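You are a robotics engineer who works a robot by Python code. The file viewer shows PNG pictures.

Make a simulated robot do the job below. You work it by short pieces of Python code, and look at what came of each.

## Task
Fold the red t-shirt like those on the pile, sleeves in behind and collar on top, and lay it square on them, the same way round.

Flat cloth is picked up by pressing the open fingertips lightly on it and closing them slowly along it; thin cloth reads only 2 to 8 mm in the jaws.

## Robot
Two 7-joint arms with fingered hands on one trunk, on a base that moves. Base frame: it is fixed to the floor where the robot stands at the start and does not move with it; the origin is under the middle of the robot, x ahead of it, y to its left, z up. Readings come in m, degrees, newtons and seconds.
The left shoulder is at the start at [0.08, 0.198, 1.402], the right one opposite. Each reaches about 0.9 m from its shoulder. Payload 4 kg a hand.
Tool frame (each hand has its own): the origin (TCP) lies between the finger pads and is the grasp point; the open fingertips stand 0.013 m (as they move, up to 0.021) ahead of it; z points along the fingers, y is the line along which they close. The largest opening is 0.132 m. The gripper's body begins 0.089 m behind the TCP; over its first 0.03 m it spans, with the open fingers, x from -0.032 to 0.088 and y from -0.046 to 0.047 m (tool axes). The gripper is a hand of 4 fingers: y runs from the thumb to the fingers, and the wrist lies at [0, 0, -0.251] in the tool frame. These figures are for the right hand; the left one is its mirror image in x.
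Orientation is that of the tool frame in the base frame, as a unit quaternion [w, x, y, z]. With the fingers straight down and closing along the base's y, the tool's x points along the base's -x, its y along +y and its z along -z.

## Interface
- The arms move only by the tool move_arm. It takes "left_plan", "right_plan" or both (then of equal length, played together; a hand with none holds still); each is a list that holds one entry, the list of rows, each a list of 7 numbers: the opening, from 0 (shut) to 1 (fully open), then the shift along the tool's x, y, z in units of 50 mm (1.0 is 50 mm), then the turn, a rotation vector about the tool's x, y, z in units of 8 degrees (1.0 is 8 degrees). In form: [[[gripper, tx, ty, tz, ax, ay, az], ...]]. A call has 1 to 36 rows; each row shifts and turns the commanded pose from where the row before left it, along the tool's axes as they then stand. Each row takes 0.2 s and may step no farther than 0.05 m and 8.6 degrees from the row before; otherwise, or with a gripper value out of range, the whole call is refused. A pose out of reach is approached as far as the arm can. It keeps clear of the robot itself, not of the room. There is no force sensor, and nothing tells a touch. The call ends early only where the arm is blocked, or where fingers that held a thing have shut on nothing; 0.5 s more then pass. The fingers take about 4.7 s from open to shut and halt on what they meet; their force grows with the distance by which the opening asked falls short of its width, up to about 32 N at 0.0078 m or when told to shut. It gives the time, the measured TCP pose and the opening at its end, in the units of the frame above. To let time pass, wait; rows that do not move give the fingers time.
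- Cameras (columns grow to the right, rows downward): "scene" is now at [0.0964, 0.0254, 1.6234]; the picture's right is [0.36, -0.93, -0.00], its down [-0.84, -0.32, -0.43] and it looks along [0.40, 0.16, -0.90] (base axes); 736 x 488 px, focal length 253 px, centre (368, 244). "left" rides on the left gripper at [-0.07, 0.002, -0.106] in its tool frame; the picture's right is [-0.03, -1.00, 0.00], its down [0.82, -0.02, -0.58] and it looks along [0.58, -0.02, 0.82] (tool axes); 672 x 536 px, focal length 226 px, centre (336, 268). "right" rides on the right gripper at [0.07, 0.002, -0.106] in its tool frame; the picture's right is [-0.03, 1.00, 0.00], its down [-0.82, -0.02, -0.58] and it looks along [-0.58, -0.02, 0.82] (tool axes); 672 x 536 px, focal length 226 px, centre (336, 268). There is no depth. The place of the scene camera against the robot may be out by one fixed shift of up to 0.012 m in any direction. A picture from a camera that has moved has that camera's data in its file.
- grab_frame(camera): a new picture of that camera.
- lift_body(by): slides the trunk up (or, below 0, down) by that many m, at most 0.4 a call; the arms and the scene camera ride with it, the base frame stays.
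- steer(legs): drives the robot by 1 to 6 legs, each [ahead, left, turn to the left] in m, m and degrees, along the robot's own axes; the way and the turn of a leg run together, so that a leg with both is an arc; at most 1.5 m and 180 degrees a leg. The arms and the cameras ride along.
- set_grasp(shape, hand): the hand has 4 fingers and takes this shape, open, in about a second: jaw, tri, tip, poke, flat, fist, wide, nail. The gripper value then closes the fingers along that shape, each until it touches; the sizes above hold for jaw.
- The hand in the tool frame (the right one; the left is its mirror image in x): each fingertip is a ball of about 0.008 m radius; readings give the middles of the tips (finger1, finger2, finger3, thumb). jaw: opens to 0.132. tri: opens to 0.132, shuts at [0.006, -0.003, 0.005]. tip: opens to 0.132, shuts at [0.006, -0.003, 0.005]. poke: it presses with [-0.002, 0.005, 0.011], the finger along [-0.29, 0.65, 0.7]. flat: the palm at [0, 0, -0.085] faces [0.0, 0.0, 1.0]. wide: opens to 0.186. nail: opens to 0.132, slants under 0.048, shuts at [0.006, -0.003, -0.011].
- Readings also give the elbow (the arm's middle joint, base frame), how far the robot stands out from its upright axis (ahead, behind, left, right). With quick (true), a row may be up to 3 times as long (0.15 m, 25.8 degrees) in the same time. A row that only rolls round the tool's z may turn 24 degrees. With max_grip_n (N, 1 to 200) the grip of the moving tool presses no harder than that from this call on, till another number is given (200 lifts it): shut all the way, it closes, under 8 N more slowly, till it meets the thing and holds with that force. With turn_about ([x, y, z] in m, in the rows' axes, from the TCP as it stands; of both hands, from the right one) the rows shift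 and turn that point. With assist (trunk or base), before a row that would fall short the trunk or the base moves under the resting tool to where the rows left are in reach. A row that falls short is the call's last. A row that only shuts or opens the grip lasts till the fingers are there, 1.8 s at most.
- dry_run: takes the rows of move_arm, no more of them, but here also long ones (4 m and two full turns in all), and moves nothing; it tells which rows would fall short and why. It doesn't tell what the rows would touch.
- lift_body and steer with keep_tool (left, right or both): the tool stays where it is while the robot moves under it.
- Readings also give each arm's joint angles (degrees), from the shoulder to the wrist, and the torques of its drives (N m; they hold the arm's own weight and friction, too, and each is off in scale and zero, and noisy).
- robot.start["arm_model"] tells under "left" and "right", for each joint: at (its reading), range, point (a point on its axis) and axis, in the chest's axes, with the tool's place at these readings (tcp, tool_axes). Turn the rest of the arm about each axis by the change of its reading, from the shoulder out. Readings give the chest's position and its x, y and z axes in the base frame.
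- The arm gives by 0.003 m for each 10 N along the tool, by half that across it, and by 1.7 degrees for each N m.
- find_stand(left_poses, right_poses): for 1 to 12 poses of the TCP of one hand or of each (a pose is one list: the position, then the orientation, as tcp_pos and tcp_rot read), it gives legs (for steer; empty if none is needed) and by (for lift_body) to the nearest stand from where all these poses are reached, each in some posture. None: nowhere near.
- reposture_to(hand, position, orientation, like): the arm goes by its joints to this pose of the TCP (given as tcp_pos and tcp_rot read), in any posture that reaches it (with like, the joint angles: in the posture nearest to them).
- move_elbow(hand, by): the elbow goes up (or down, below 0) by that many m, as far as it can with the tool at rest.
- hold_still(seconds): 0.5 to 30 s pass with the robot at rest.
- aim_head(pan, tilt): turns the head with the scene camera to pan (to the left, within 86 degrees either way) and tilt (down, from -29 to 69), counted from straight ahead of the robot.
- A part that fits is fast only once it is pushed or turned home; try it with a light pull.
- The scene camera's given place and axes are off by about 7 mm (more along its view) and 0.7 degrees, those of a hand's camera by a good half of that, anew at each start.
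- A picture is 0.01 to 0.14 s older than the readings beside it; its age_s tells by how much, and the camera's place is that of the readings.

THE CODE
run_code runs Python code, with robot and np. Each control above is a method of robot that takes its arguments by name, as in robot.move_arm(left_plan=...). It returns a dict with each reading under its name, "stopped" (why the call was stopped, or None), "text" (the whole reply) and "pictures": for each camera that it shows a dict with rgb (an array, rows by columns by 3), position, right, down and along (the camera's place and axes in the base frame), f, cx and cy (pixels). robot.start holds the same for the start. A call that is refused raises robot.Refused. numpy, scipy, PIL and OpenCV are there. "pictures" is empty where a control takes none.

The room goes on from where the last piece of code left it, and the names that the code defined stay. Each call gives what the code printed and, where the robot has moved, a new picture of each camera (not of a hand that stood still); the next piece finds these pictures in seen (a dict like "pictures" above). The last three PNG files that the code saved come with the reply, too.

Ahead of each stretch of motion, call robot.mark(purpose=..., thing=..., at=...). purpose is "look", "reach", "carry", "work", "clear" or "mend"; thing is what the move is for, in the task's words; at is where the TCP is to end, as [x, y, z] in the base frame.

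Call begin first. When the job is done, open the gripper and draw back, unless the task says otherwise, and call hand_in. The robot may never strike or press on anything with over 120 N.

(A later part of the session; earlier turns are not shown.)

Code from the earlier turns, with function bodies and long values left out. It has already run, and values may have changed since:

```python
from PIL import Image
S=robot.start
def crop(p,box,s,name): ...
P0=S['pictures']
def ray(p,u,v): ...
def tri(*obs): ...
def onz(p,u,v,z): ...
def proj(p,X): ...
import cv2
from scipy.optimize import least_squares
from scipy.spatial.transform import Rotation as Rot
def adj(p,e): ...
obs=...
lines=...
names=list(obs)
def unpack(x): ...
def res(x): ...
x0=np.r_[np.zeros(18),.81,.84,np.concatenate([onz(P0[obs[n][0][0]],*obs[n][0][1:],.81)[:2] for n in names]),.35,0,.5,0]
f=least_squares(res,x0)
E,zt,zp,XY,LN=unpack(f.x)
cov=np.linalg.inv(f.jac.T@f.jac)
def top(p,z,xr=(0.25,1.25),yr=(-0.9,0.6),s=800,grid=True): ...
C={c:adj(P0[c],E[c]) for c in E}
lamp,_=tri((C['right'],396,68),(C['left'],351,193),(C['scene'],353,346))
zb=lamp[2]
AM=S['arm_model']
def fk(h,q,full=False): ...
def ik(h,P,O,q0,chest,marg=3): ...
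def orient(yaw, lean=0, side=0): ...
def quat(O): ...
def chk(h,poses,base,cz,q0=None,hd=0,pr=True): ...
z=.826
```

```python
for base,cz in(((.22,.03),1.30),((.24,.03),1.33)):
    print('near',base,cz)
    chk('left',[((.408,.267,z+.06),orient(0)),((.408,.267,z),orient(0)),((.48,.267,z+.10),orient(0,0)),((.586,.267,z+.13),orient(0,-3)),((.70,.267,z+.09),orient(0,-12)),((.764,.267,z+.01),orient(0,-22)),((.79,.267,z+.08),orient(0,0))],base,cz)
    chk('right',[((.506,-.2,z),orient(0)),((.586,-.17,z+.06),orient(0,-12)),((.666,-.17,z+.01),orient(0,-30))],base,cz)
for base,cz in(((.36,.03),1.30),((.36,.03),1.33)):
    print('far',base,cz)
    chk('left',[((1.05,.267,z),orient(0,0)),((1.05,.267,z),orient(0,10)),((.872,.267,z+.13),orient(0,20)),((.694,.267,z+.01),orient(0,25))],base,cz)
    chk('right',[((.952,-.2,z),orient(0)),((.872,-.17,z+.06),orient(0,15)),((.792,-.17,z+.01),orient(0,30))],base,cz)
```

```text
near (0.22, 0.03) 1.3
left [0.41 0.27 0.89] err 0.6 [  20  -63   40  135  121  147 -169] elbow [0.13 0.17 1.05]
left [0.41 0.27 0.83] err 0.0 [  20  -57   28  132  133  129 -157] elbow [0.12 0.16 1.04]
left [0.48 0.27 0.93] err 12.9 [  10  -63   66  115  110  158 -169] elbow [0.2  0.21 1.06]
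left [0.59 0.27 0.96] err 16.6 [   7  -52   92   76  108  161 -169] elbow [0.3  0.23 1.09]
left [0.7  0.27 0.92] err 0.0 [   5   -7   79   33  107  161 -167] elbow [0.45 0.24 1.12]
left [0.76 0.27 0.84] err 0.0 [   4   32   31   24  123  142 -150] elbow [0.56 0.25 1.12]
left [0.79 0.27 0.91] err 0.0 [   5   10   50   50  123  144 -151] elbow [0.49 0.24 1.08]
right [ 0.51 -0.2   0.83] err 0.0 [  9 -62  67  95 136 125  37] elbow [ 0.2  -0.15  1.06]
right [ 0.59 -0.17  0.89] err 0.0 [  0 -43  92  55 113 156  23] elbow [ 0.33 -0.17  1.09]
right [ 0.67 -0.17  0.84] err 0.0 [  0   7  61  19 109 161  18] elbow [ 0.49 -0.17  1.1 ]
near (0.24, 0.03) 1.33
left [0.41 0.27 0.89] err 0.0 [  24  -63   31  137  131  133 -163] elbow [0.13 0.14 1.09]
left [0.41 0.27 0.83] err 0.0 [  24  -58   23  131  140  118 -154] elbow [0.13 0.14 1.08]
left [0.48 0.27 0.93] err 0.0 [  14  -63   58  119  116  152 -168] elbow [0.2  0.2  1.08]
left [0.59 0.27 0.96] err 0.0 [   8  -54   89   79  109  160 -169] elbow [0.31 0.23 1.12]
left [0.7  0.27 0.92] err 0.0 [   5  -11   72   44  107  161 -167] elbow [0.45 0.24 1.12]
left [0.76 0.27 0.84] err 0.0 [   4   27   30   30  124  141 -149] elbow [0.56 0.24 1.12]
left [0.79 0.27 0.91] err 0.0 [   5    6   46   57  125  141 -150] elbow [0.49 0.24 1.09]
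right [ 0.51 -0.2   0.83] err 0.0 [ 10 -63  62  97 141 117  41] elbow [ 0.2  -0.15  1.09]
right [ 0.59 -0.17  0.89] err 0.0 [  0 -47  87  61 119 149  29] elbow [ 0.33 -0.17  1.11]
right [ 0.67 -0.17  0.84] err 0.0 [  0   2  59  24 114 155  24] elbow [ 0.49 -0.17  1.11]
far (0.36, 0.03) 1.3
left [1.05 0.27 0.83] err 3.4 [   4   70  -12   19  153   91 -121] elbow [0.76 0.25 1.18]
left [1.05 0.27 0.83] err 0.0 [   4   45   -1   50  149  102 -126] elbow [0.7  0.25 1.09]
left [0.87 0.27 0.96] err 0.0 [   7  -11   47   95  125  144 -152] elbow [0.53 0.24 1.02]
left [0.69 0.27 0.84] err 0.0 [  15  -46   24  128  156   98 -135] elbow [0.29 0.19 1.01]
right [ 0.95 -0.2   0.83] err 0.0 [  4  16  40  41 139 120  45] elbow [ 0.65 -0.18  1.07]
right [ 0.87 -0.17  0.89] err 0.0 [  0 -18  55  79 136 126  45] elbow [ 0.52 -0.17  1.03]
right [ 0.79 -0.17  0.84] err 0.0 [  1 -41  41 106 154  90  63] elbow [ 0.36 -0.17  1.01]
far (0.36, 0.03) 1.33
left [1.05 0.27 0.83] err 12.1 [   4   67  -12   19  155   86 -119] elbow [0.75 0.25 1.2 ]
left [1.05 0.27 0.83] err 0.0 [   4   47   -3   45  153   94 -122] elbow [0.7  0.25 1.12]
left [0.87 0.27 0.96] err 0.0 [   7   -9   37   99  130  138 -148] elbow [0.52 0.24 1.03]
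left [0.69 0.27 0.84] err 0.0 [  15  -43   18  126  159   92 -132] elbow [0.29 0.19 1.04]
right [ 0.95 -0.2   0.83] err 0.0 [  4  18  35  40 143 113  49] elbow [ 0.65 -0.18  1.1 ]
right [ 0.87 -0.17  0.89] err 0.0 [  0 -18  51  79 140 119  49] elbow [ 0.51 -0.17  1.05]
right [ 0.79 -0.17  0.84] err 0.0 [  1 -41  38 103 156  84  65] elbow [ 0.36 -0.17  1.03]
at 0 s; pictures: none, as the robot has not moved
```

```python
robot.mark(purpose='reach',thing='near sleeve and near hem corner of the red t-shirt',at=[0.41,0.25,0.88])
def show(r,keys=('stopped','time_s','left_tcp_pos','left_tcp_rot','left_finger_gap','left_fingertips','left_joint angles','left_joint torques','right_tcp_pos','right_tcp_rot','right_finger_gap','right_fingertips','right_joint angles','right_joint torques','robot x, y, heading','chest position')):
    for k in keys: print(k,r.get(k))
r=robot.steer(legs=[[0.22,0.03,0]]);print(r['stopped'])
P1=r['pictures']
r=robot.lift_body(by=-0.05);show(r)
```

```text
None
stopped None
time_s 3.6
left_tcp_pos [0.5606, 0.2167, 0.9696]
left_tcp_rot [-0.001, 0.001, 1.0, 0.0]
left_finger_gap 0.1318
left_fingertips [[-0.018, 0.0738, 0.005], [0.0175, 0.0735, 0.0057], [0.018, -0.074, 0.0047], [-0.0175, -0.0737, 0.0047]]
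left_joint angles [-2.1, -59.6, 86.6, 85.9, 119.4, 148.5, -148.6]
left_joint torques [0.27, 3.58, 9.93, 6.46, 0.1, -0.09, 0.02]
right_tcp_pos [0.5327, -0.0366, 1.0062]
right_tcp_rot [-0.001, 0.002, 1.0, -0.001]
right_finger_gap 0.1318
right_fingertips [[0.0174, 0.0745, 0.0042], [-0.0184, 0.0744, 0.0053], [-0.0181, -0.074, 0.0045], [0.0174, -0.0742, 0.0058]]
right_joint angles [-29.9, -58.6, 92.3, 84.2, 106.1, 163.6, 46.1]
right_joint torques [-0.11, 2.03, 12.7, 7.56, 0.0, 0.06, 0.14]
robot x, y, heading [0.2174, 0.0294, -0.1]
chest position [0.2222, 0.0291, 1.3539]
at 4 s; pictures: scene, right, left
```

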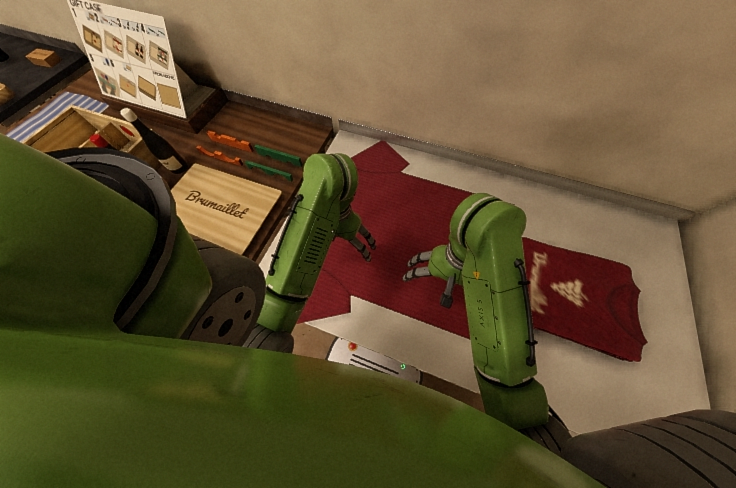

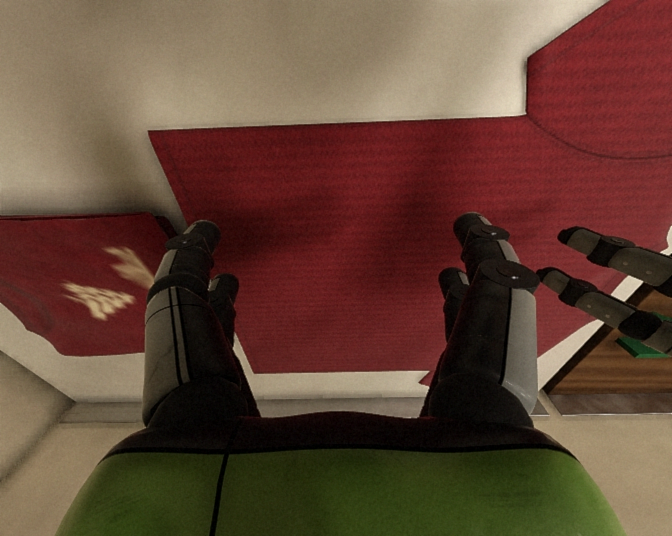

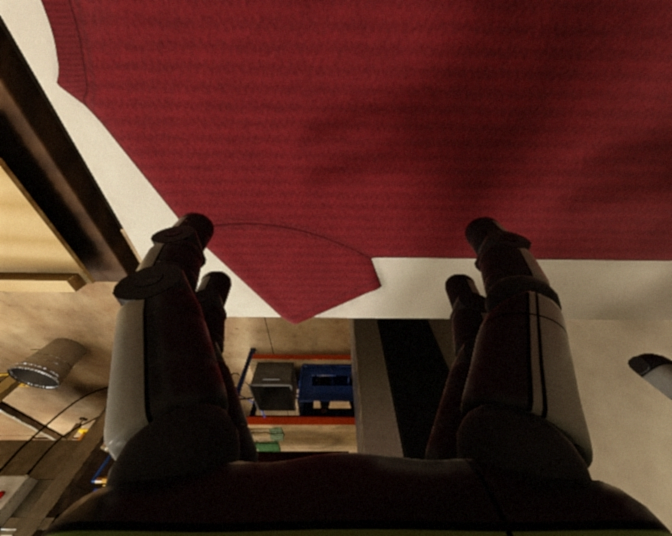

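```python
P2=seen
from scipy.ndimage import map_coordinates
V={'hn':(0.481,-0.247),'hf':(0.98,-0.245),'af':(0.98,0.175),'lf':(1.032,0.159),'tf':(1.115,0.293),'sf':(0.95,0.40),'sn':(0.51,0.40),'tn':(0.341,0.288),'ln':(0.428,0.152),'an':(0.477,0.17)}
EDG=[('hn','hf'),('hf','af'),('af','lf'),('lf','tf'),('tf','sf'),('sn','tn'),('tn','ln'),('ln','an'),('an','hn')]
def edgepts(p,q,A,B,z,n=25,w=4):
    # q: adjusted camera; returns subpixel points of red/white border
    im=p['rgb'].astype(float);G=im[...,1];out=[]
    for t in np.linspace(.1,.9,n):
        X=np.r_[np.array(A)*(1-t)+np.array(B)*t,z]
        if (X-np.array(q['position']))@np.array(q['along'])<.03: continue
        a=proj(q,X);b=proj(q,X+np.r_[(np.array(B)-A)*.01,0]);d=(b-a)/np.linalg.norm(b-a);nr=np.array([-d[1],d[0]])
        s=np.linspace(-w-2,w+2,(w+2)*8+1);uv=a+s[:,None]*nr
        if uv.min()<2 or uv[:,0].max()>im.shape[1]-3 or uv[:,1].max()>im.shape[0]-3: continue
        c=np.stack([map_coordinates(im[...,k],[uv[:,1],uv[:,0]],order=1) for k in range(3)],1)
        e0,e1=c[:4].mean(0),c[-4:].mean(0)
        if e0[1]>e1[1]: c=c[::-1];uv=uv[::-1];e0,e1=e1,e0
        if not(e0[0]>2.2*e0[1] and e0[0]>55 and e1[1]>95 and abs(e1[0]-e1[1])<35 and e1[2]>.6*e1[1]): continue
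        g=c[:,1];m=(e0[1]+e1[1])/2;i=np.argmax(g>m);fr=(m-g[i-1])/(g[i]-g[i-1]);out.append(uv[i-1]+fr*(uv[i]-uv[i-1]))
    return np.array(out)
CAM=['scene','left','right']
def bundle(views,E,zt,V,pr=True):
    O=[]
    for c,p in views:
        for a,b in EDG:
            n=int(np.clip(np.linalg.norm(np.array(V[a])-V[b])*60,4,25))
            e=edgepts(p,adj(p,E[c]),V[a],V[b],zt,n)
            if len(e)>=3:O.append((c,p,a,b,e))
    ks=list(V)
    def res(x):
        EE={c:x[6*i:6*i+6] for i,c in enumerate(CAM)};z=x[18];VV=dict(zip(ks,x[19:].reshape(-1,2)));r=[]
        for c in CAM:
            s=1 if c=='scene' else .55
            r+=list(EE[c][:3]/(0.006*s))+list(EE[c][3:]/(np.radians(.5)*s))
        for k in ks:r+=list((VV[k]-V[k])/.02)
        for c,p,a,b,e in O:
            q=adj(p,EE[c]);o=np.array(q['position']);n=np.cross(np.r_[VV[a],z]-o,np.r_[VV[b],z]-o)
            l=np.array([n@q['right'],n@q['down'],n@q['along']]);l/=np.linalg.norm(l[:2])
            r+=list((l[0]*(e[:,0]-q['cx'])+l[1]*(e[:,1]-q['cy'])+l[2]*q['f'])/(.4*np.sqrt(len(e)/2)))
        return np.array(r)
    x0=np.r_[np.concatenate([E[c] for c in CAM]),zt,np.array([V[k] for k in ks]).ravel()]
    f=least_squares(res,x0,loss='soft_l1',f_scale=1.5);x=f.x;cov=np.linalg.inv(f.jac.T@f.jac)
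    EE={c:x[6*i:6*i+6] for i,c in enumerate(CAM)};VV=dict(zip(ks,x[19:].reshape(-1,2)))
    if pr: print('z %.4f +- %.4f cost %.1f n %d'%(x[18],np.sqrt(cov[18,18]),f.cost,len(O)));print({k:np.round(v,4).tolist() for k,v in EE.items()});print({k:np.round(v,4).tolist() for k,v in VV.items()})
    return EE,x[18],VV
views=[(c,P[c]) for P in (P0,P1,P2) for c in P]
for i in range(2): E,zt,V=bundle(views,E,zt,V)
Image.fromarray(top(adj(P2['scene'],E['scene']),zt)).save('a.png')
Image.fromarray(top(adj(P2['right'],E['right']),zt)).save('b.png')
```

```text
z 0.8215 +- 0.0029 cost 15.2 n 30
{'scene': [0.0, 0.0028, 0.0091, -0.0051, 0.0021, 0.0048], 'left': [0.0001, -0.0031, -0.0004, -0.0007, -0.0043, 0.0021], 'right': [0.0004, 0.0009, -0.0047, -0.002, 0.0024, 0.0025]}
{'hn': [0.4758, -0.2455], 'hf': [0.9737, -0.2452], 'af': [0.9719, 0.1736], 'lf': [1.0227, 0.1521], 'tf': [1.1072, 0.291], 'sf': [0.9453, 0.3924], 'sn': [0.5098, 0.4002], 'tn': [0.3379, 0.2908], 'ln': [0.4274, 0.1505], 'an': [0.4741, 0.1707]}
z 0.8231 +- 0.0029 cost 18.9 n 30
{'scene': [0.0001, 0.0028, 0.0072, -0.0055, 0.0031, 0.0076], 'left': [-0.0005, -0.0028, 0.0006, 0.0013, -0.0027, 0.0076], 'right': [-0.0002, 0.001, -0.0065, -0.0017, -0.0005, 0.0044]}
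{'hn': [0.4738, -0.2477], 'hf': [0.9719, -0.2478], 'af': [0.9707, 0.1736], 'lf': [1.0233, 0.1517], 'tf': [1.1061, 0.2884], 'sf': [0.9441, 0.3904], 'sn': [0.5112, 0.3982], 'tn': [0.3378, 0.2892], 'ln': [0.4268, 0.1497], 'an': [0.4735, 0.1705]}
at 4 s; pictures: a.png, b.png
```

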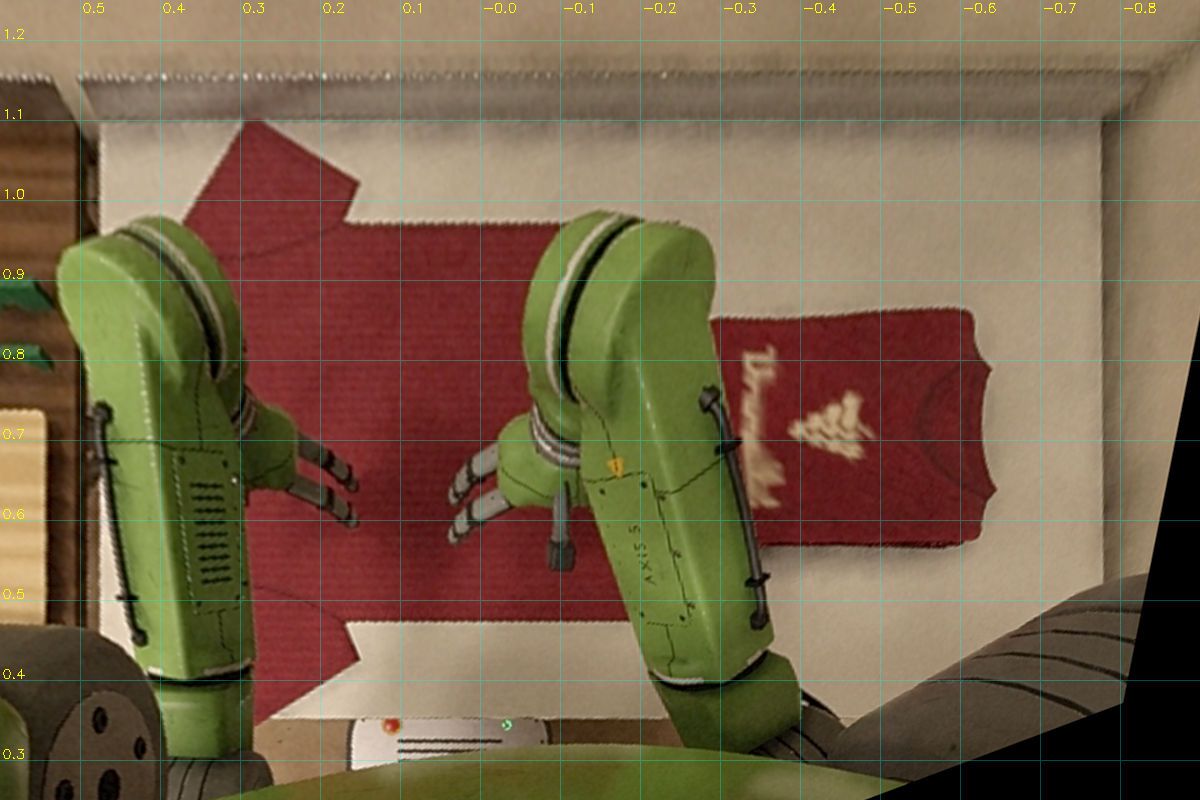

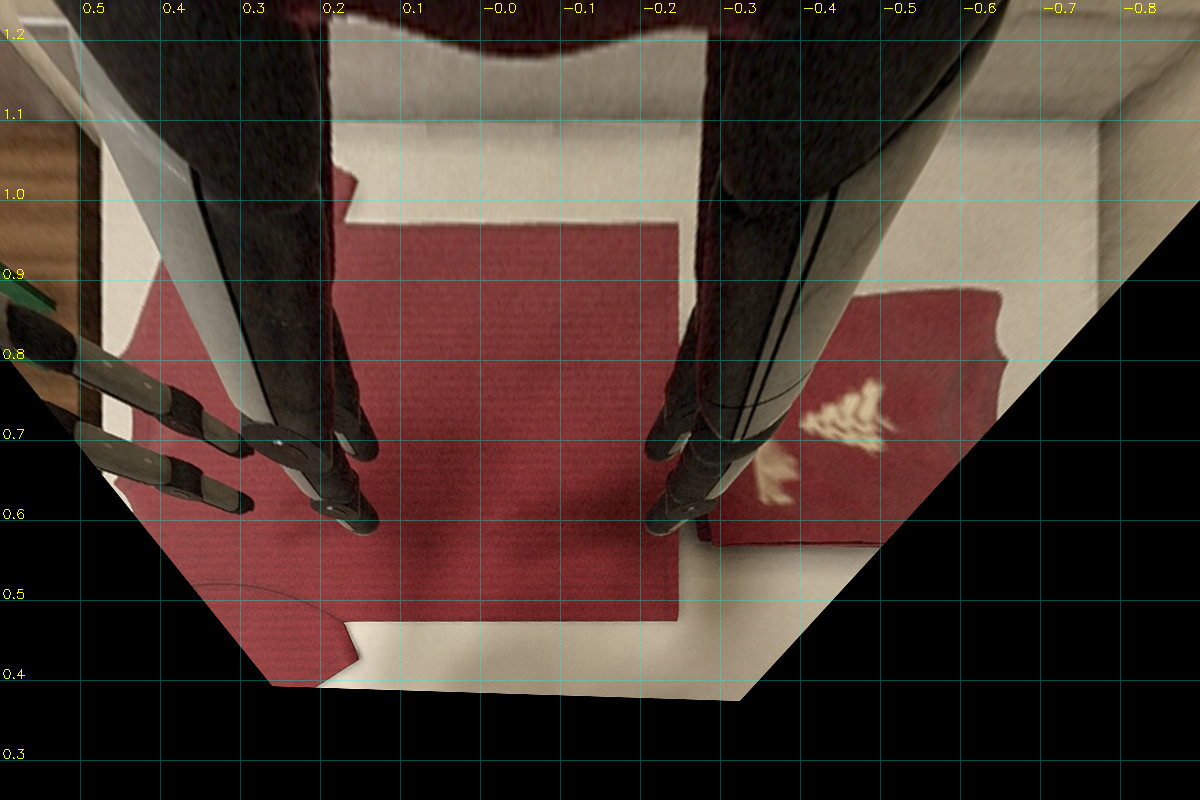

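```python
from scipy.interpolate import CubicSpline, PchipInterpolator
from scipy.spatial.transform import Slerp
CMD={}
def q2R(q): return Rot.from_quat([q[1],q[2],q[3],q[0]]).as_matrix()
def sync(r,hs=('left','right')):
    for h in hs: CMD[h]=[np.array(r[h+'_tcp_pos']),q2R(r[h+'_tcp_rot']),CMD[h][2] if h in CMD else 1.0]
sync(r)
def path(h,wps,n,ease=True,g=None):
    """wps: [(pos,R)...] after the present commanded pose; n rows; g: end opening or list"""
    Ps=np.array([CMD[h][0]]+[np.array(w[0],float) for w in wps]);Rs=Rot.from_matrix([CMD[h][1]]+[w[1] for w in wps])
    d=np.linalg.norm(np.diff(Ps,axis=0),axis=1)+0.1*(Rs[:-1].inv()*Rs[1:]).magnitude()+1e-6
    s=np.r_[0,np.cumsum(d)]/d.sum();s[-1]=1
    t=np.arange(1,n+1)/n
    u=(0.35*t+0.65*(1-np.cos(np.pi*t))/2) if ease else t
    u=np.clip(u,0,1)
    P=PchipInterpolator(s,Ps)(u);R=Slerp(s,Rs)(u).as_matrix()
    g0=CMD[h][2]
    G=np.full(n,g0) if g is None else (g0+(g-g0)*t if np.isscalar(g) else np.array(g))
    return [(P[i],R[i],float(G[i])) for i in range(n)]
def rows(h,pl):
    p,R,_=CMD[h];out=[]
    for P,O,g in pl:
        out.append([float(np.clip(g,0,1))]+(R.T@(P-p)/.05).tolist()+(np.degrees(Rot.from_matrix(R.T@O).as_rotvec())/8).tolist());p,R=P,O
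    return out
LOG=[]
def go(L=None,R=None,dry=False,**kw):
    a={}
    if L is not None:a['left_plan']=[rows('left',L)]
    if R is not None:a['right_plan']=[rows('right',R)]
    if dry:
        r=robot.dry_run(**a);print(r['text']);return r
    r=robot.move_arm(**a,**kw);LOG.append(r)
    for h,pl in(('left',L),('right',R)):
        if pl is not None: CMD[h]=[np.array(pl[-1][0]),pl[-1][1],pl[-1][2]]
    rep(r);return r
def rep(r):
    print('t',r['time_s'],'stopped',r['stopped'],'chest',r['chest position'])
    for h in('left','right'):
        P=np.array(r[h+'_tcp_pos']);O=q2R(r[h+'_tcp_rot']);tips=P+np.array(r[h+'_fingertips'])@O.T
        print(h,P,'dev mm',np.round((P-CMD[h][0])*1000,1),'deg',np.round(np.degrees(Rot.from_matrix(O@CMD[h][1].T).as_rotvec()),1),'gap',r[h+'_finger_gap'],'tip bottom z',np.round(tips[:,2]-.008,4))
        print('   tips',r[h+'_fingertips']);print('   q',r[h+'_joint angles'],'tau',r[h+'_joint torques'])
GL=np.array([0.402,0.244]);GR=np.array([0.504,-0.194])
L=path('left',[((*GL,.878),orient(32))],11,g=.5);R=path('right',[((*GR,.878),orient(0))],11,g=.5)
go(L,R,dry=True)
```

```text
left hand would fall short: row 9, 10, 11 (row 9: the arm would meet the robot's body; short by 0.01 m and 2.0 degrees; no clear posture reaches the last pose from here; it does with the base 0.071 m ahead and 0.071 to the left; it does with the tool turned by [3.0, 15.0, 0.0] degrees about the base axes; with assist the robot looks for a place from which the rows are in reach)
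left fingertips at the last pose, as now bent (base frame): [[0.378, 0.317, 0.872], [0.347, 0.298, 0.872], [0.426, 0.172, 0.872], [0.456, 0.191, 0.872]]
right fingertips at the last pose, as now bent (base frame): [[0.486, -0.12, 0.872], [0.522, -0.12, 0.872], [0.522, -0.268, 0.872], [0.486, -0.268, 0.872]]
at 4 s; pictures: scene
```

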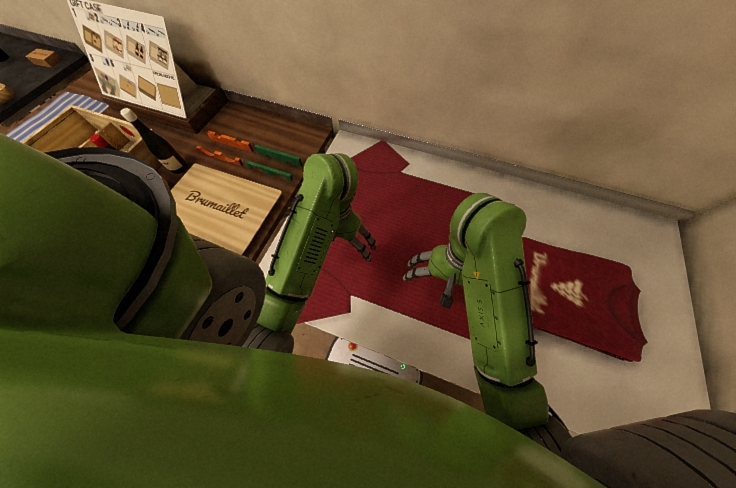

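```python
def drywp(L=None,R=None,off=(0,0,0)):
    a={}
    for h,w in(('left',L),('right',R)):
        if w is not None: a[h+'_plan']=[rows(h,[(np.array(p)-off,o,.5) for p,o in w])]
    r=robot.dry_run(**a);print('\n'.join(l for l in r['text'].split('\n') if 'fingertips' not in l))
for off in((0,0,0),(-.02,0,0),(-.04,0,0),(-.06,0,0)):
    print(off)
    drywp(L=[((.48,.23,.91),orient(16)),((*GL,.86),orient(32)),((*GL,.834),orient(32)),((.42,.244,.88),orient(28)),((.48,.244,.93),orient(20,0)),((.58,.244,.96),orient(10,-3)),((.69,.244,.92),orient(0,-12)),((.758,.244,.845),orient(-10,-22))],off=off)
```

```text
(0, 0, 0)
left hand would fall short: row 2, 3, 4 (row 2: the arm would meet the robot's body; short by 0.031 m and 5.0 degrees; another posture of the arm reaches the last pose; with assist the robot looks for a place from which the rows are in reach)
(-0.02, 0, 0)
left hand would fall short: row 2, 3, 4 (row 2: the arm would meet the robot's body; short by 0.022 m and 4.0 degrees; another posture of the arm reaches the last pose; with assist the robot looks for a place from which the rows are in reach)
(-0.04, 0, 0)
left hand would fall short: row 2, 3, 8 (row 2: the arm would meet the robot's body; short by 0.013 m and 2.0 degrees; the last pose is in reach with the trunk moved by -0.05 m; with assist the robot looks for a place from which the rows are in reach)
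(-0.06, 0, 0)
left hand would fall short: row 8 (row 8: the arm is stretched; short by 0.017 m and 2.0 degrees; the last pose is in reach with the trunk moved by -0.1 m; with assist the robot looks for a place from which the rows are in reach)
at 4 s; pictures: scene
```

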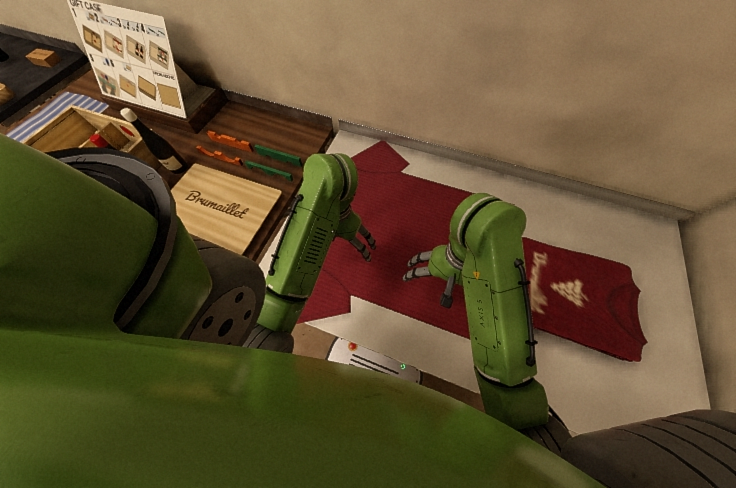

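```python
for off in((0,0.03,0),(0,0.05,0),(0,.07,0),(-.02,.04,0)):
    print(off)
    drywp(L=[((.48,.23,.91),orient(16)),((*GL,.86),orient(32)),((*GL,.834),orient(32)),((.42,.244,.88),orient(28)),((.48,.244,.93),orient(20,0)),((.58,.244,.96),orient(10,-3)),((.69,.244,.92),orient(0,-12)),((.758,.244,.845),orient(-10,-22))],
          R=[((.51,-.12,.93),orient(0)),((*GR,.86),orient(0)),((*GR,.834),orient(0)),((.51,-.16,.855),orient(0)),((.535,-.16,.88),orient(0,-5)),((.58,-.16,.895),orient(0,-12)),((.625,-.16,.875),orient(0,-20)),((.656,-.16,.845),orient(0,-30))],off=off)
```

```text
(0, 0.03, 0)
right hand would fall short: row 2 (row 2: the arm would meet the robot's body; short by 0.045 m and 0.0 degrees; another posture of the arm reaches the last pose; with assist the robot looks for a place from which the rows are in reach)
(0, 0.05, 0)
right hand would fall short: row 2 (row 2: the arm would meet the robot's body; short by 0.074 m and 0.0 degrees; another posture of the arm reaches the last pose; with assist the robot looks for a place from which the rows are in reach)
(0, 0.07, 0)
right hand would fall short: row 2, 3, 4, 5, 6, 7, 8 (row 2: the arm would meet the robot's body; short by 0.102 m and 0.0 degrees; another posture of the arm reaches the last pose; with assist the robot looks for a place from which the rows are in reach)
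(-0.02, 0.04, 0)
right hand would fall short: row 2 (row 2: the arm would meet the robot's body; short by 0.057 m and 0.0 degrees; another posture of the arm reaches the last pose; with assist the robot looks for a place from which the rows are in reach)
at 4 s; pictures: scene
```

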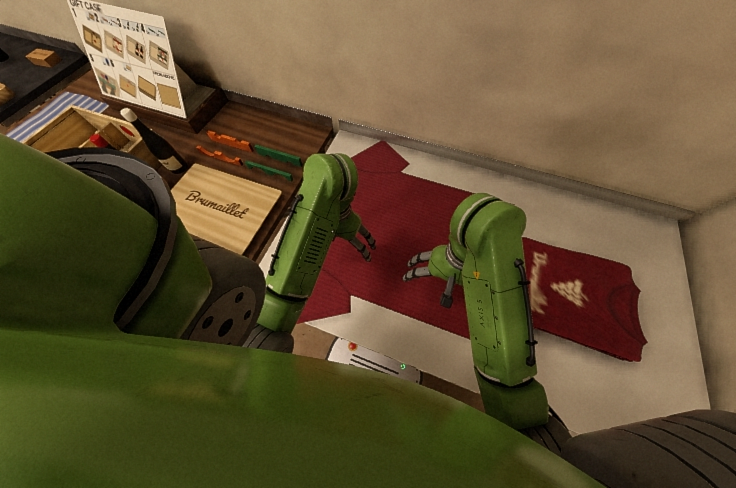

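```python
for off,gl in(((0,0,0),(.408,.235)),((0,0,0),(.414,.226)),((0,0,0),(.42,.217)),((-.015,.015,0),(.405,.24)),((0,.015,0),(.408,.235))):
    print(off,gl)
    drywp(L=[((.48,.21,.91),orient(16)),((*gl,.86),orient(32)),((*gl,.834),orient(32)),((.43,.235,.88),orient(28)),((.48,.244,.93),orient(20,0)),((.58,.244,.96),orient(10,-3)),((.69,.244,.92),orient(0,-12)),((.752,.235,.845),orient(-10,-22))],
          R=[((.51,-.12,.93),orient(0)),((*GR,.86),orient(0)),((*GR,.834),orient(0)),((.51,-.16,.855),orient(0)),((.535,-.16,.88),orient(0,-5)),((.58,-.16,.895),orient(0,-12)),((.625,-.16,.875),orient(0,-20)),((.656,-.16,.845),orient(0,-30))],off=off)
```

```text
(0, 0, 0) (0.408, 0.235)
right hand would fall short: row 2 (row 2: the arm would meet the robot's body; short by 0.004 m and 0.0 degrees; another posture of the arm reaches the last pose; with assist the robot looks for a place from which the rows are in reach)
(0, 0, 0) (0.414, 0.226)
right hand would fall short: row 2 (row 2: the arm would meet the robot's body; short by 0.004 m and 0.0 degrees; another posture of the arm reaches the last pose; with assist the robot looks for a place from which the rows are in reach)
(0, 0, 0) (0.42, 0.217)
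right hand would fall short: row 2 (row 2: the arm would meet the robot's body; short by 0.004 m and 0.0 degrees; another posture of the arm reaches the last pose; with assist the robot looks for a place from which the rows are in reach)
(-0.015, 0.015, 0) (0.405, 0.24)
right hand would fall short: row 2 (row 2: the arm would meet the robot's body; short by 0.023 m and 0.0 degrees; another posture of the arm reaches the last pose; with assist the robot looks for a place from which the rows are in reach)
(0, 0.015, 0) (0.408, 0.235)
right hand would fall short: row 2 (row 2: the arm would meet the robot's body; short by 0.026 m and 0.0 degrees; another posture of the arm reaches the last pose; with assist the robot looks for a place from which the rows are in reach)
at 4 s; pictures: scene
```

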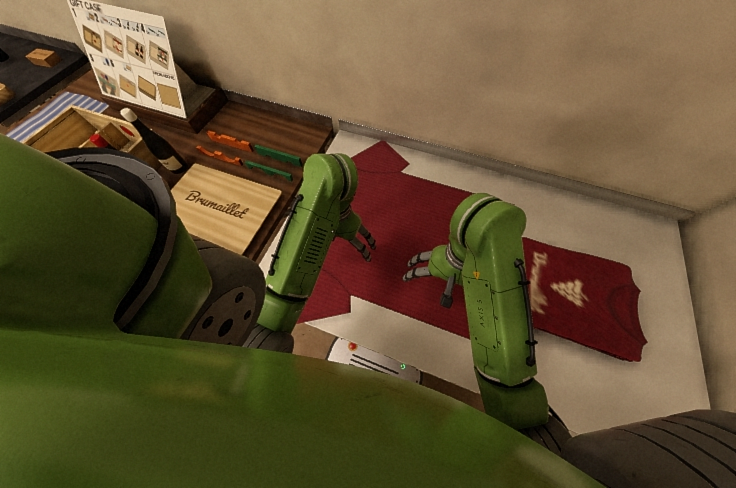

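```python
GL=np.array([0.408,0.235]);GR=np.array([0.504,-0.193])
L=path('left',[((*GL,.876),orient(32))],11,g=.5);R=path('right',[((*GR,.876),orient(0))],11,g=.5)
d=go(L,R,dry=True)
if 'fall short' not in d['text']:
    robot.mark(purpose='reach',thing='near sleeve and near hem corner of the red t-shirt',at=[*GL,.835])
    r=go(L,R)
```

```text
every row is in reach
left fingertips at the last pose, as now bent (base frame): [[0.384, 0.308, 0.87], [0.353, 0.289, 0.87], [0.432, 0.163, 0.87], [0.462, 0.182, 0.87]]
right fingertips at the last pose, as now bent (base frame): [[0.486, -0.118, 0.871], [0.522, -0.118, 0.871], [0.522, -0.266, 0.87], [0.486, -0.266, 0.87]]
t 7.0 stopped None chest [0.2213, 0.029, 1.3502]
left [0.4075 0.2351 0.8756] dev mm [-0.5  0.1 -0.4] deg [-0.1 -0.1  0. ] gap 0.0644 tip bottom z [0.863  0.8632 0.8625 0.8631]
   tips [[-0.0179, 0.0393, 0.0045], [0.0183, 0.0398, 0.0043], [0.0171, -0.0402, 0.0052], [-0.0179, -0.0406, 0.0046]]
   q [5.0, -67.6, 39.8, 125.7, 138.8, 120.8, -104.3] tau [0.2, -5.58, 4.87, 7.0, -0.05, -0.01, -0.02]
right [ 0.5038 -0.1925  0.8756] dev mm [-0.2  0.5 -0.4] deg [-0.1 -0.2 -0.2] gap 0.0652 tip bottom z [0.8629 0.8629 0.8629 0.8624]
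   tips [[0.0178, 0.0397, 0.0045], [-0.0181, 0.0396, 0.0047], [-0.0179, -0.0394, 0.0049], [0.0187, -0.0413, 0.0052]]
   q [6.6, -48.0, 44.7, 111.0, 127.8, 137.5, 31.4] tau [-0.66, -0.33, 8.9, 7.09, -0.1, 0.17, 0.03]
at 7 s; pictures: scene, right, left
```

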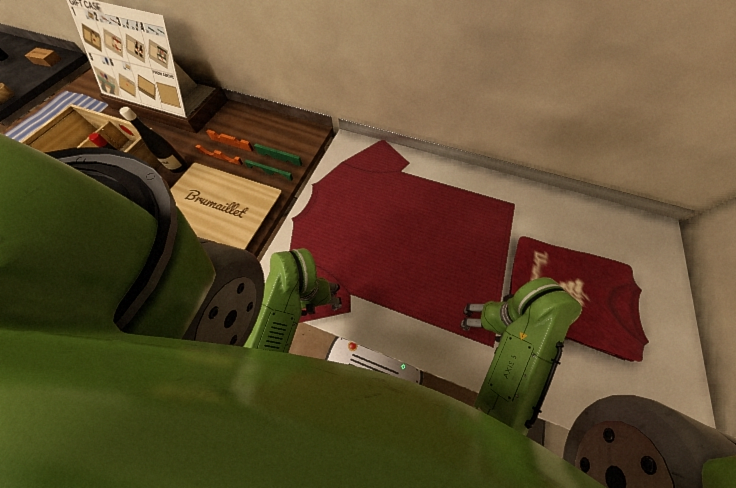

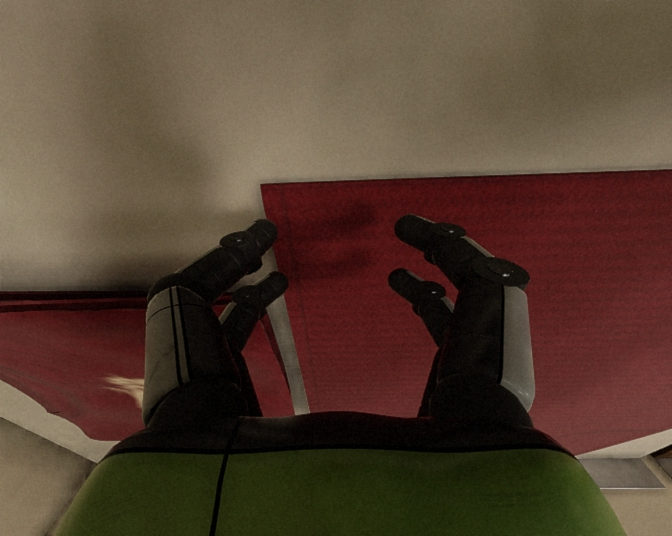

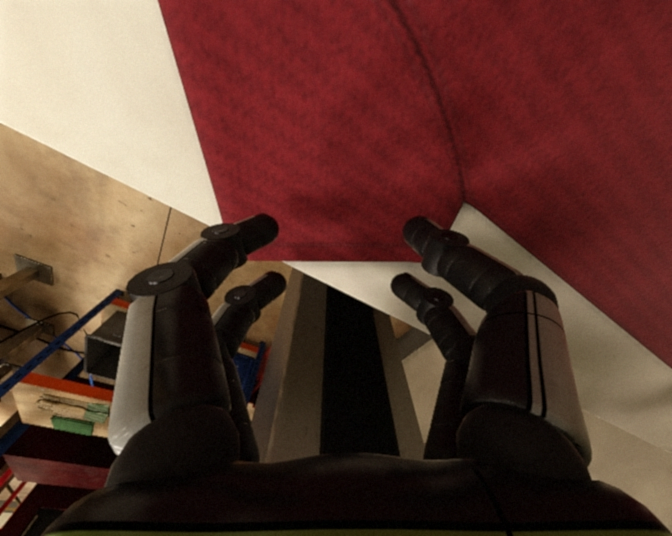

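```python
P3=seen;r3=r
views=[(c,P[c]) for P in (P0,P1,P2,P3) for c in P]
for i in range(2): E,zt,V=bundle(views,E,zt,V)
def tipsov(r,h,p,name,box=(200,170,480,330),s=5):
    P=np.array(r[h+'_tcp_pos']);O=q2R(r[h+'_tcp_rot']);tips=P+np.array(r[h+'_fingertips'])@O.T
    im=Image.fromarray((255*(p['rgb']/255.)**.6).astype(np.uint8)).crop(box);im=np.array(im.resize((im.width*s,im.height*s),Image.LANCZOS))
    for q,col in((p,(0,255,0)),(adj(p,E[h]),(0,255,255))):
        for t in tips:
            u=(proj(q,t)+.5-box[:2])*s;rad=q['f']*.008/((t-np.array(q['position']))@np.array(q['along']))*s
            cv2.circle(im,tuple(int(a) for a in u),int(rad),col,1)
    Image.fromarray(im).save(name)
tipsov(r,'right',P3['right'],'a.png');tipsov(r,'left',P3['left'],'b.png')
Image.fromarray(top(adj(P3['scene'],E['scene']),zt)).save('c.png')
```

```text
z 0.8246 +- 0.0028 cost 27.7 n 41
{'scene': [-0.001, 0.0051, 0.0052, -0.0055, 0.0041, 0.009], 'left': [-0.0004, -0.0008, 0.0018, -0.0009, -0.0024, 0.0104], 'right': [-0.0015, -0.0001, -0.01, -0.0001, -0.0012, 0.0051]}
{'hn': [0.4703, -0.2496], 'hf': [0.9681, -0.2496], 'af': [0.9674, 0.1736], 'lf': [1.0215, 0.1528], 'tf': [1.1027, 0.2864], 'sf': [0.9426, 0.388], 'sn': [0.5112, 0.3981], 'tn': [0.3348, 0.2885], 'ln': [0.4234, 0.1491], 'an': [0.4704, 0.1697]}
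z 0.8246 +- 0.0028 cost 28.0 n 43
{'scene': [-0.0011, 0.0053, 0.0051, -0.0053, 0.0043, 0.0092], 'left': [-0.0004, -0.0009, 0.0018, -0.0011, -0.0022, 0.0106], 'right': [-0.0016, -0.0001, -0.0101, -0.0001, -0.0011, 0.0053]}
{'hn': [0.4702, -0.2497], 'hf': [0.968, -0.2498], 'af': [0.9675, 0.1696], 'lf': [1.0187, 0.1485], 'tf': [1.1029, 0.2862], 'sf': [0.9426, 0.388], 'sn': [0.5113, 0.398], 'tn': [0.3349, 0.2886], 'ln': [0.4233, 0.1491], 'an': [0.4705, 0.1696]}
at 7 s; pictures: a.png, b.png, c.png
```

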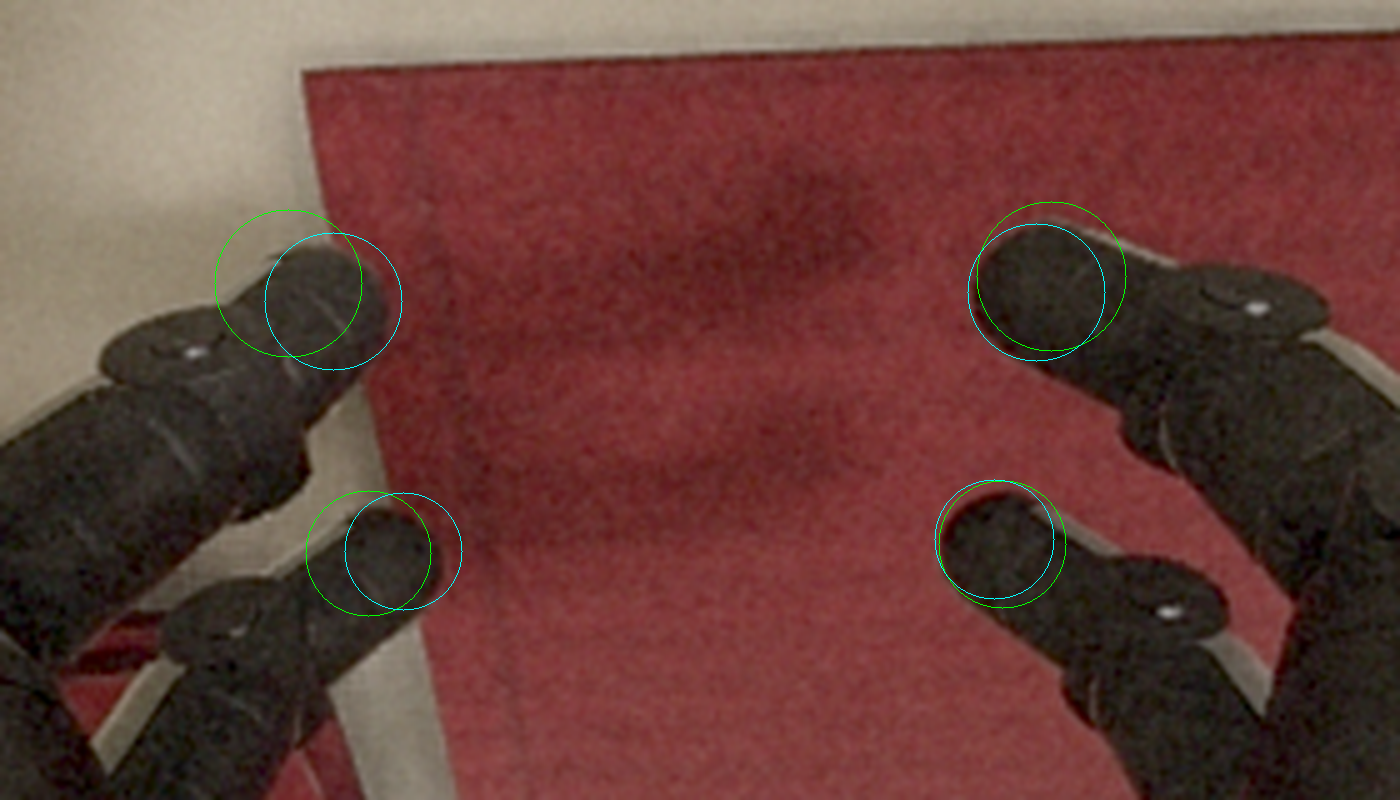

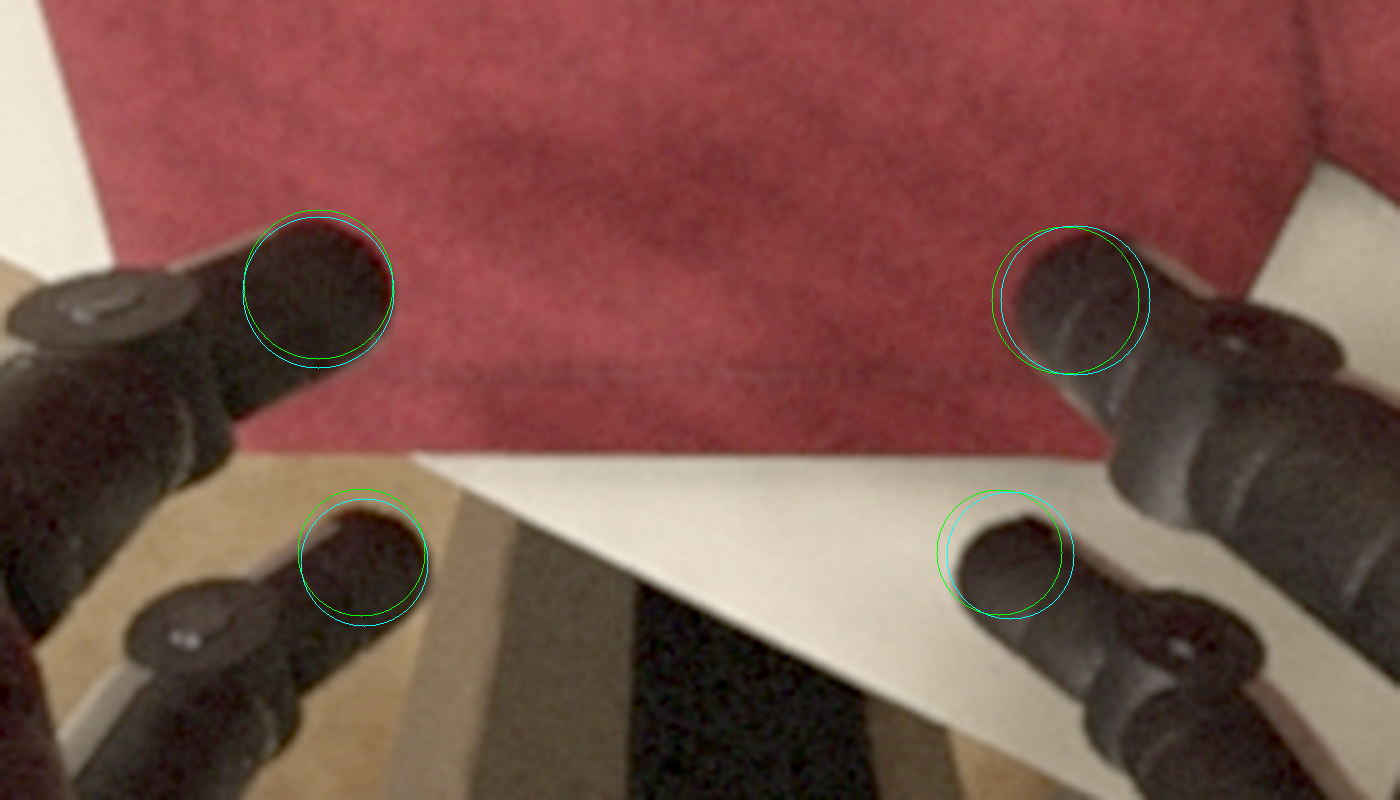

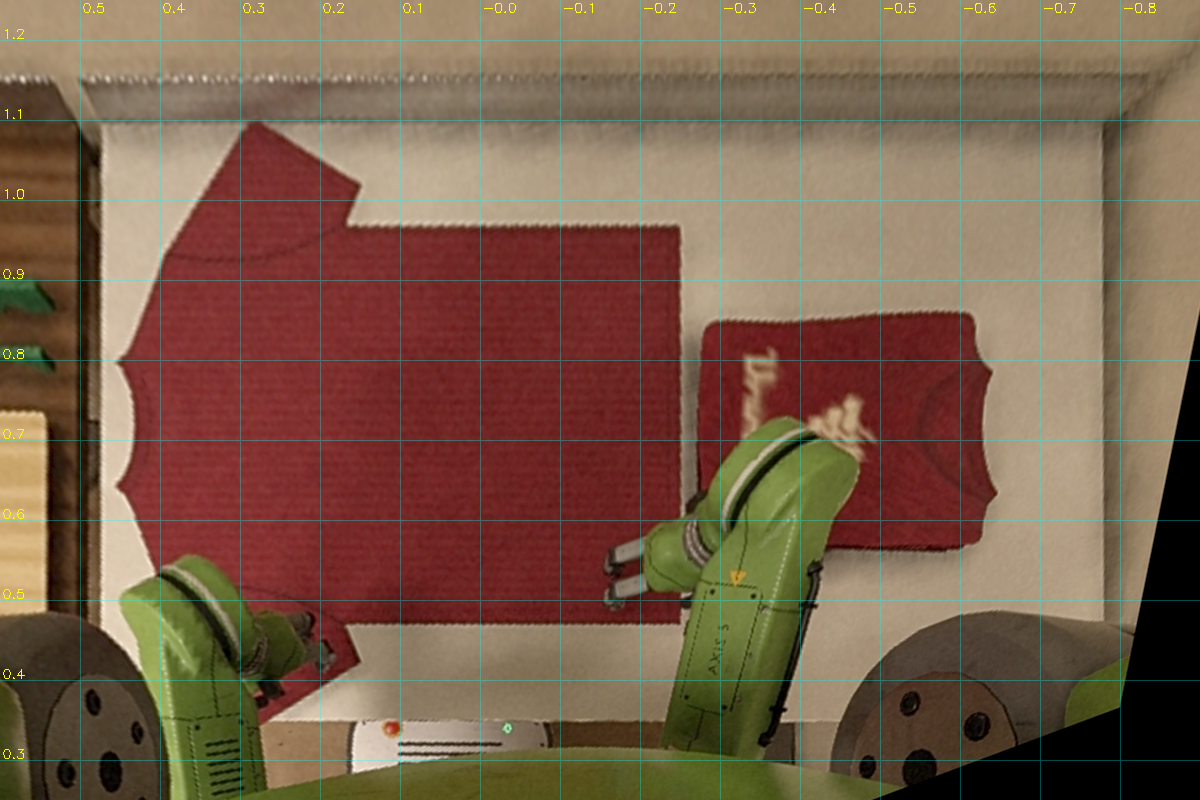

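```python
GL=np.array([0.406,0.235]);GR=np.array([0.502,-0.195])
L=path('left',[((*GL,.8345),orient(32))],5);R=path('right',[((*GR,.8345),orient(0))],5)
d=go(L,R,dry=True)
if 'fall short' not in d['text']:
    r=go(L,R)
```

```text
every row is in reach
left fingertips at the last pose, as now bent (base frame): [[0.4, 0.279, 0.829], [0.369, 0.26, 0.829], [0.412, 0.192, 0.829], [0.443, 0.21, 0.829]]
right fingertips at the last pose, as now bent (base frame): [[0.484, -0.154, 0.829], [0.52, -0.154, 0.829], [0.52, -0.234, 0.829], [0.484, -0.235, 0.829]]
t 8.5 stopped None chest [0.2203, 0.0288, 1.3467]
left [0.4057 0.2353 0.8355] dev mm [-0.3  0.3  1. ] deg [ 0.1 -0.2  0. ] gap 0.0652 tip bottom z [0.8226 0.8229 0.8223 0.823 ]
   tips [[-0.0174, 0.0408, 0.0049], [0.0181, 0.0413, 0.0045], [0.0179, -0.0401, 0.0052], [-0.0179, -0.0406, 0.0046]]
   q [5.0, -62.8, 32.7, 123.1, 142.7, 113.5, -100.3] tau [-0.06, -5.73, 3.24, 4.96, 0.03, -0.03, 0.02]
right [ 0.5016 -0.1945  0.8356] dev mm [-0.4  0.5  1.1] deg [-0.1 -0.2 -0.2] gap 0.0652 tip bottom z [0.8225 0.823  0.8229 0.8224]
   tips [[0.0174, 0.0413, 0.0049], [-0.0173, 0.0414, 0.0046], [-0.0179, -0.0394, 0.0049], [0.0187, -0.0413, 0.0052]]
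   q [7.2, -45.9, 39.4, 108.4, 134.6, 127.4, 37.6] tau [0.42, -0.93, 5.99, 5.87, -0.2, -0.01, 0.02]
at 8 s; pictures: scene, right, left
```

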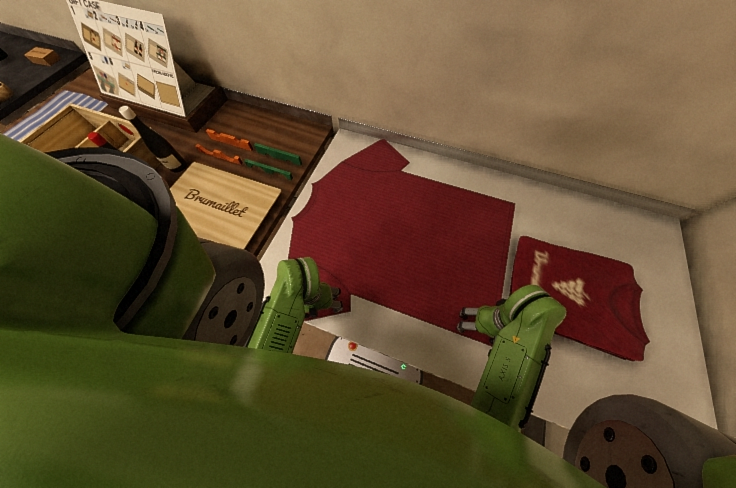

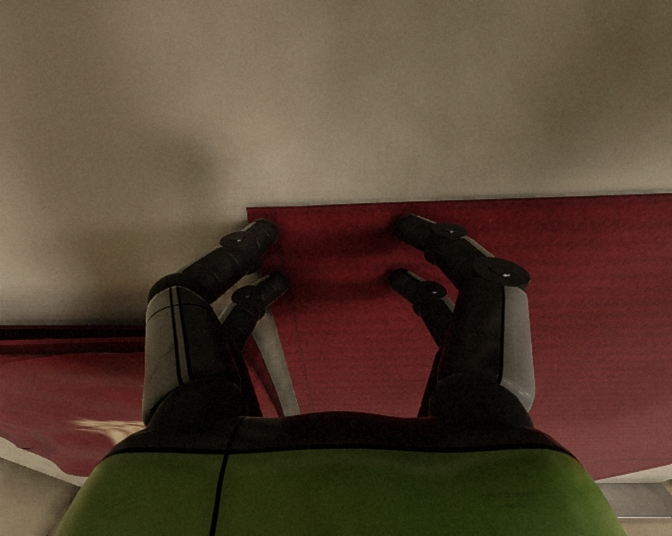

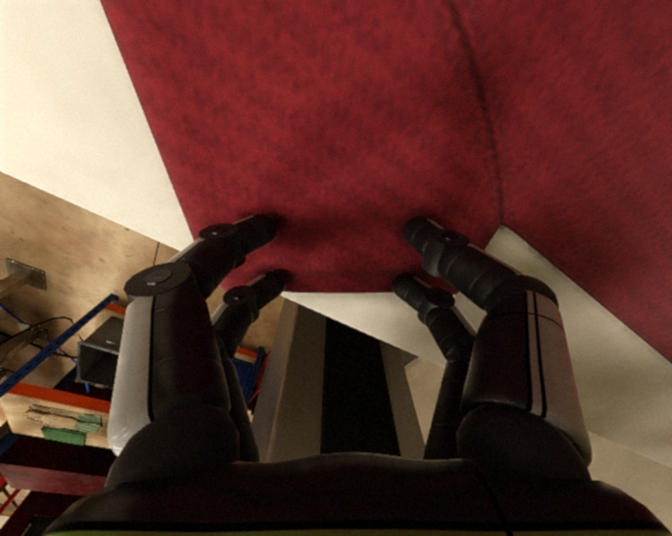

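```python
ZC=.8358
def closing(h,shift=(0,0,0),n=14,extra=2,g1=0.):
    p,R,g0=CMD[h];out=[]
    for i in range(1,n+1): out.append((p+np.array(shift)*i/n,R,g0+(g1-g0)*i/n))
    return out+[out[-1]]*extra
robot.mark(purpose='work',thing='pinch the near sleeve and near hem corner of the red t-shirt',at=[*GL,.835])
r=go(closing('left'),closing('right',(0,.028,0)))
def big(p,name,box=None,s=2,gam=.7):
    im=Image.fromarray((255*(p['rgb']/255.)**gam).astype(np.uint8))
    if box: im=im.crop(box)
    im.resize((im.width*s,im.height*s),Image.LANCZOS).save(name)
big(r['pictures']['right'],'a.png',(170,130,510,400),3);big(r['pictures']['left'],'b.png',(170,130,510,400),3)
```

```text
t 12.2 stopped None chest [0.2211, 0.0288, 1.3465]
left [0.4055 0.2351 0.8342] dev mm [-0.5  0.1 -0.3] deg [-0.  -0.3  0. ] gap 0.0144 tip bottom z [0.8251 0.8249 0.8239 0.8241]
   tips [[-0.0179, 0.0054, 0.0011], [0.0182, 0.0067, 0.0012], [0.0181, -0.0074, 0.0023], [-0.0192, -0.0089, 0.0022]]
   q [5.2, -62.8, 32.5, 123.1, 142.9, 113.2, -100.3] tau [0.23, -5.32, 4.13, 6.34, -0.09, -0.01, 0.0]
right [ 0.5011 -0.167   0.8343] dev mm [-0.9  0.  -0.2] deg [ 0.   0.  -0.2] gap 0.0144 tip bottom z [0.8249 0.825  0.8248 0.8238]
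   tips [[0.0178, 0.0069, 0.0014], [-0.0175, 0.0071, 0.0013], [-0.0176, -0.007, 0.0015], [0.0181, -0.0088, 0.0025]]
   q [-0.6, -45.5, 38.0, 109.4, 134.5, 127.6, 45.3] tau [-0.41, -0.56, 7.55, 7.42, 0.0, 0.3, 0.05]
Traceback (most recent call last):
  File "code17", line 13, in <module>
    big(r['pictures']['right'],'a.png',(170,130,510,400),3);big(r['pictures']['left'],'b.png',(170,130,510,400),3)
        ~~~~~~~~~~~~~^^^^^^^^^
KeyError: 'right'
at 12 s; pictures: scene, right, left
```

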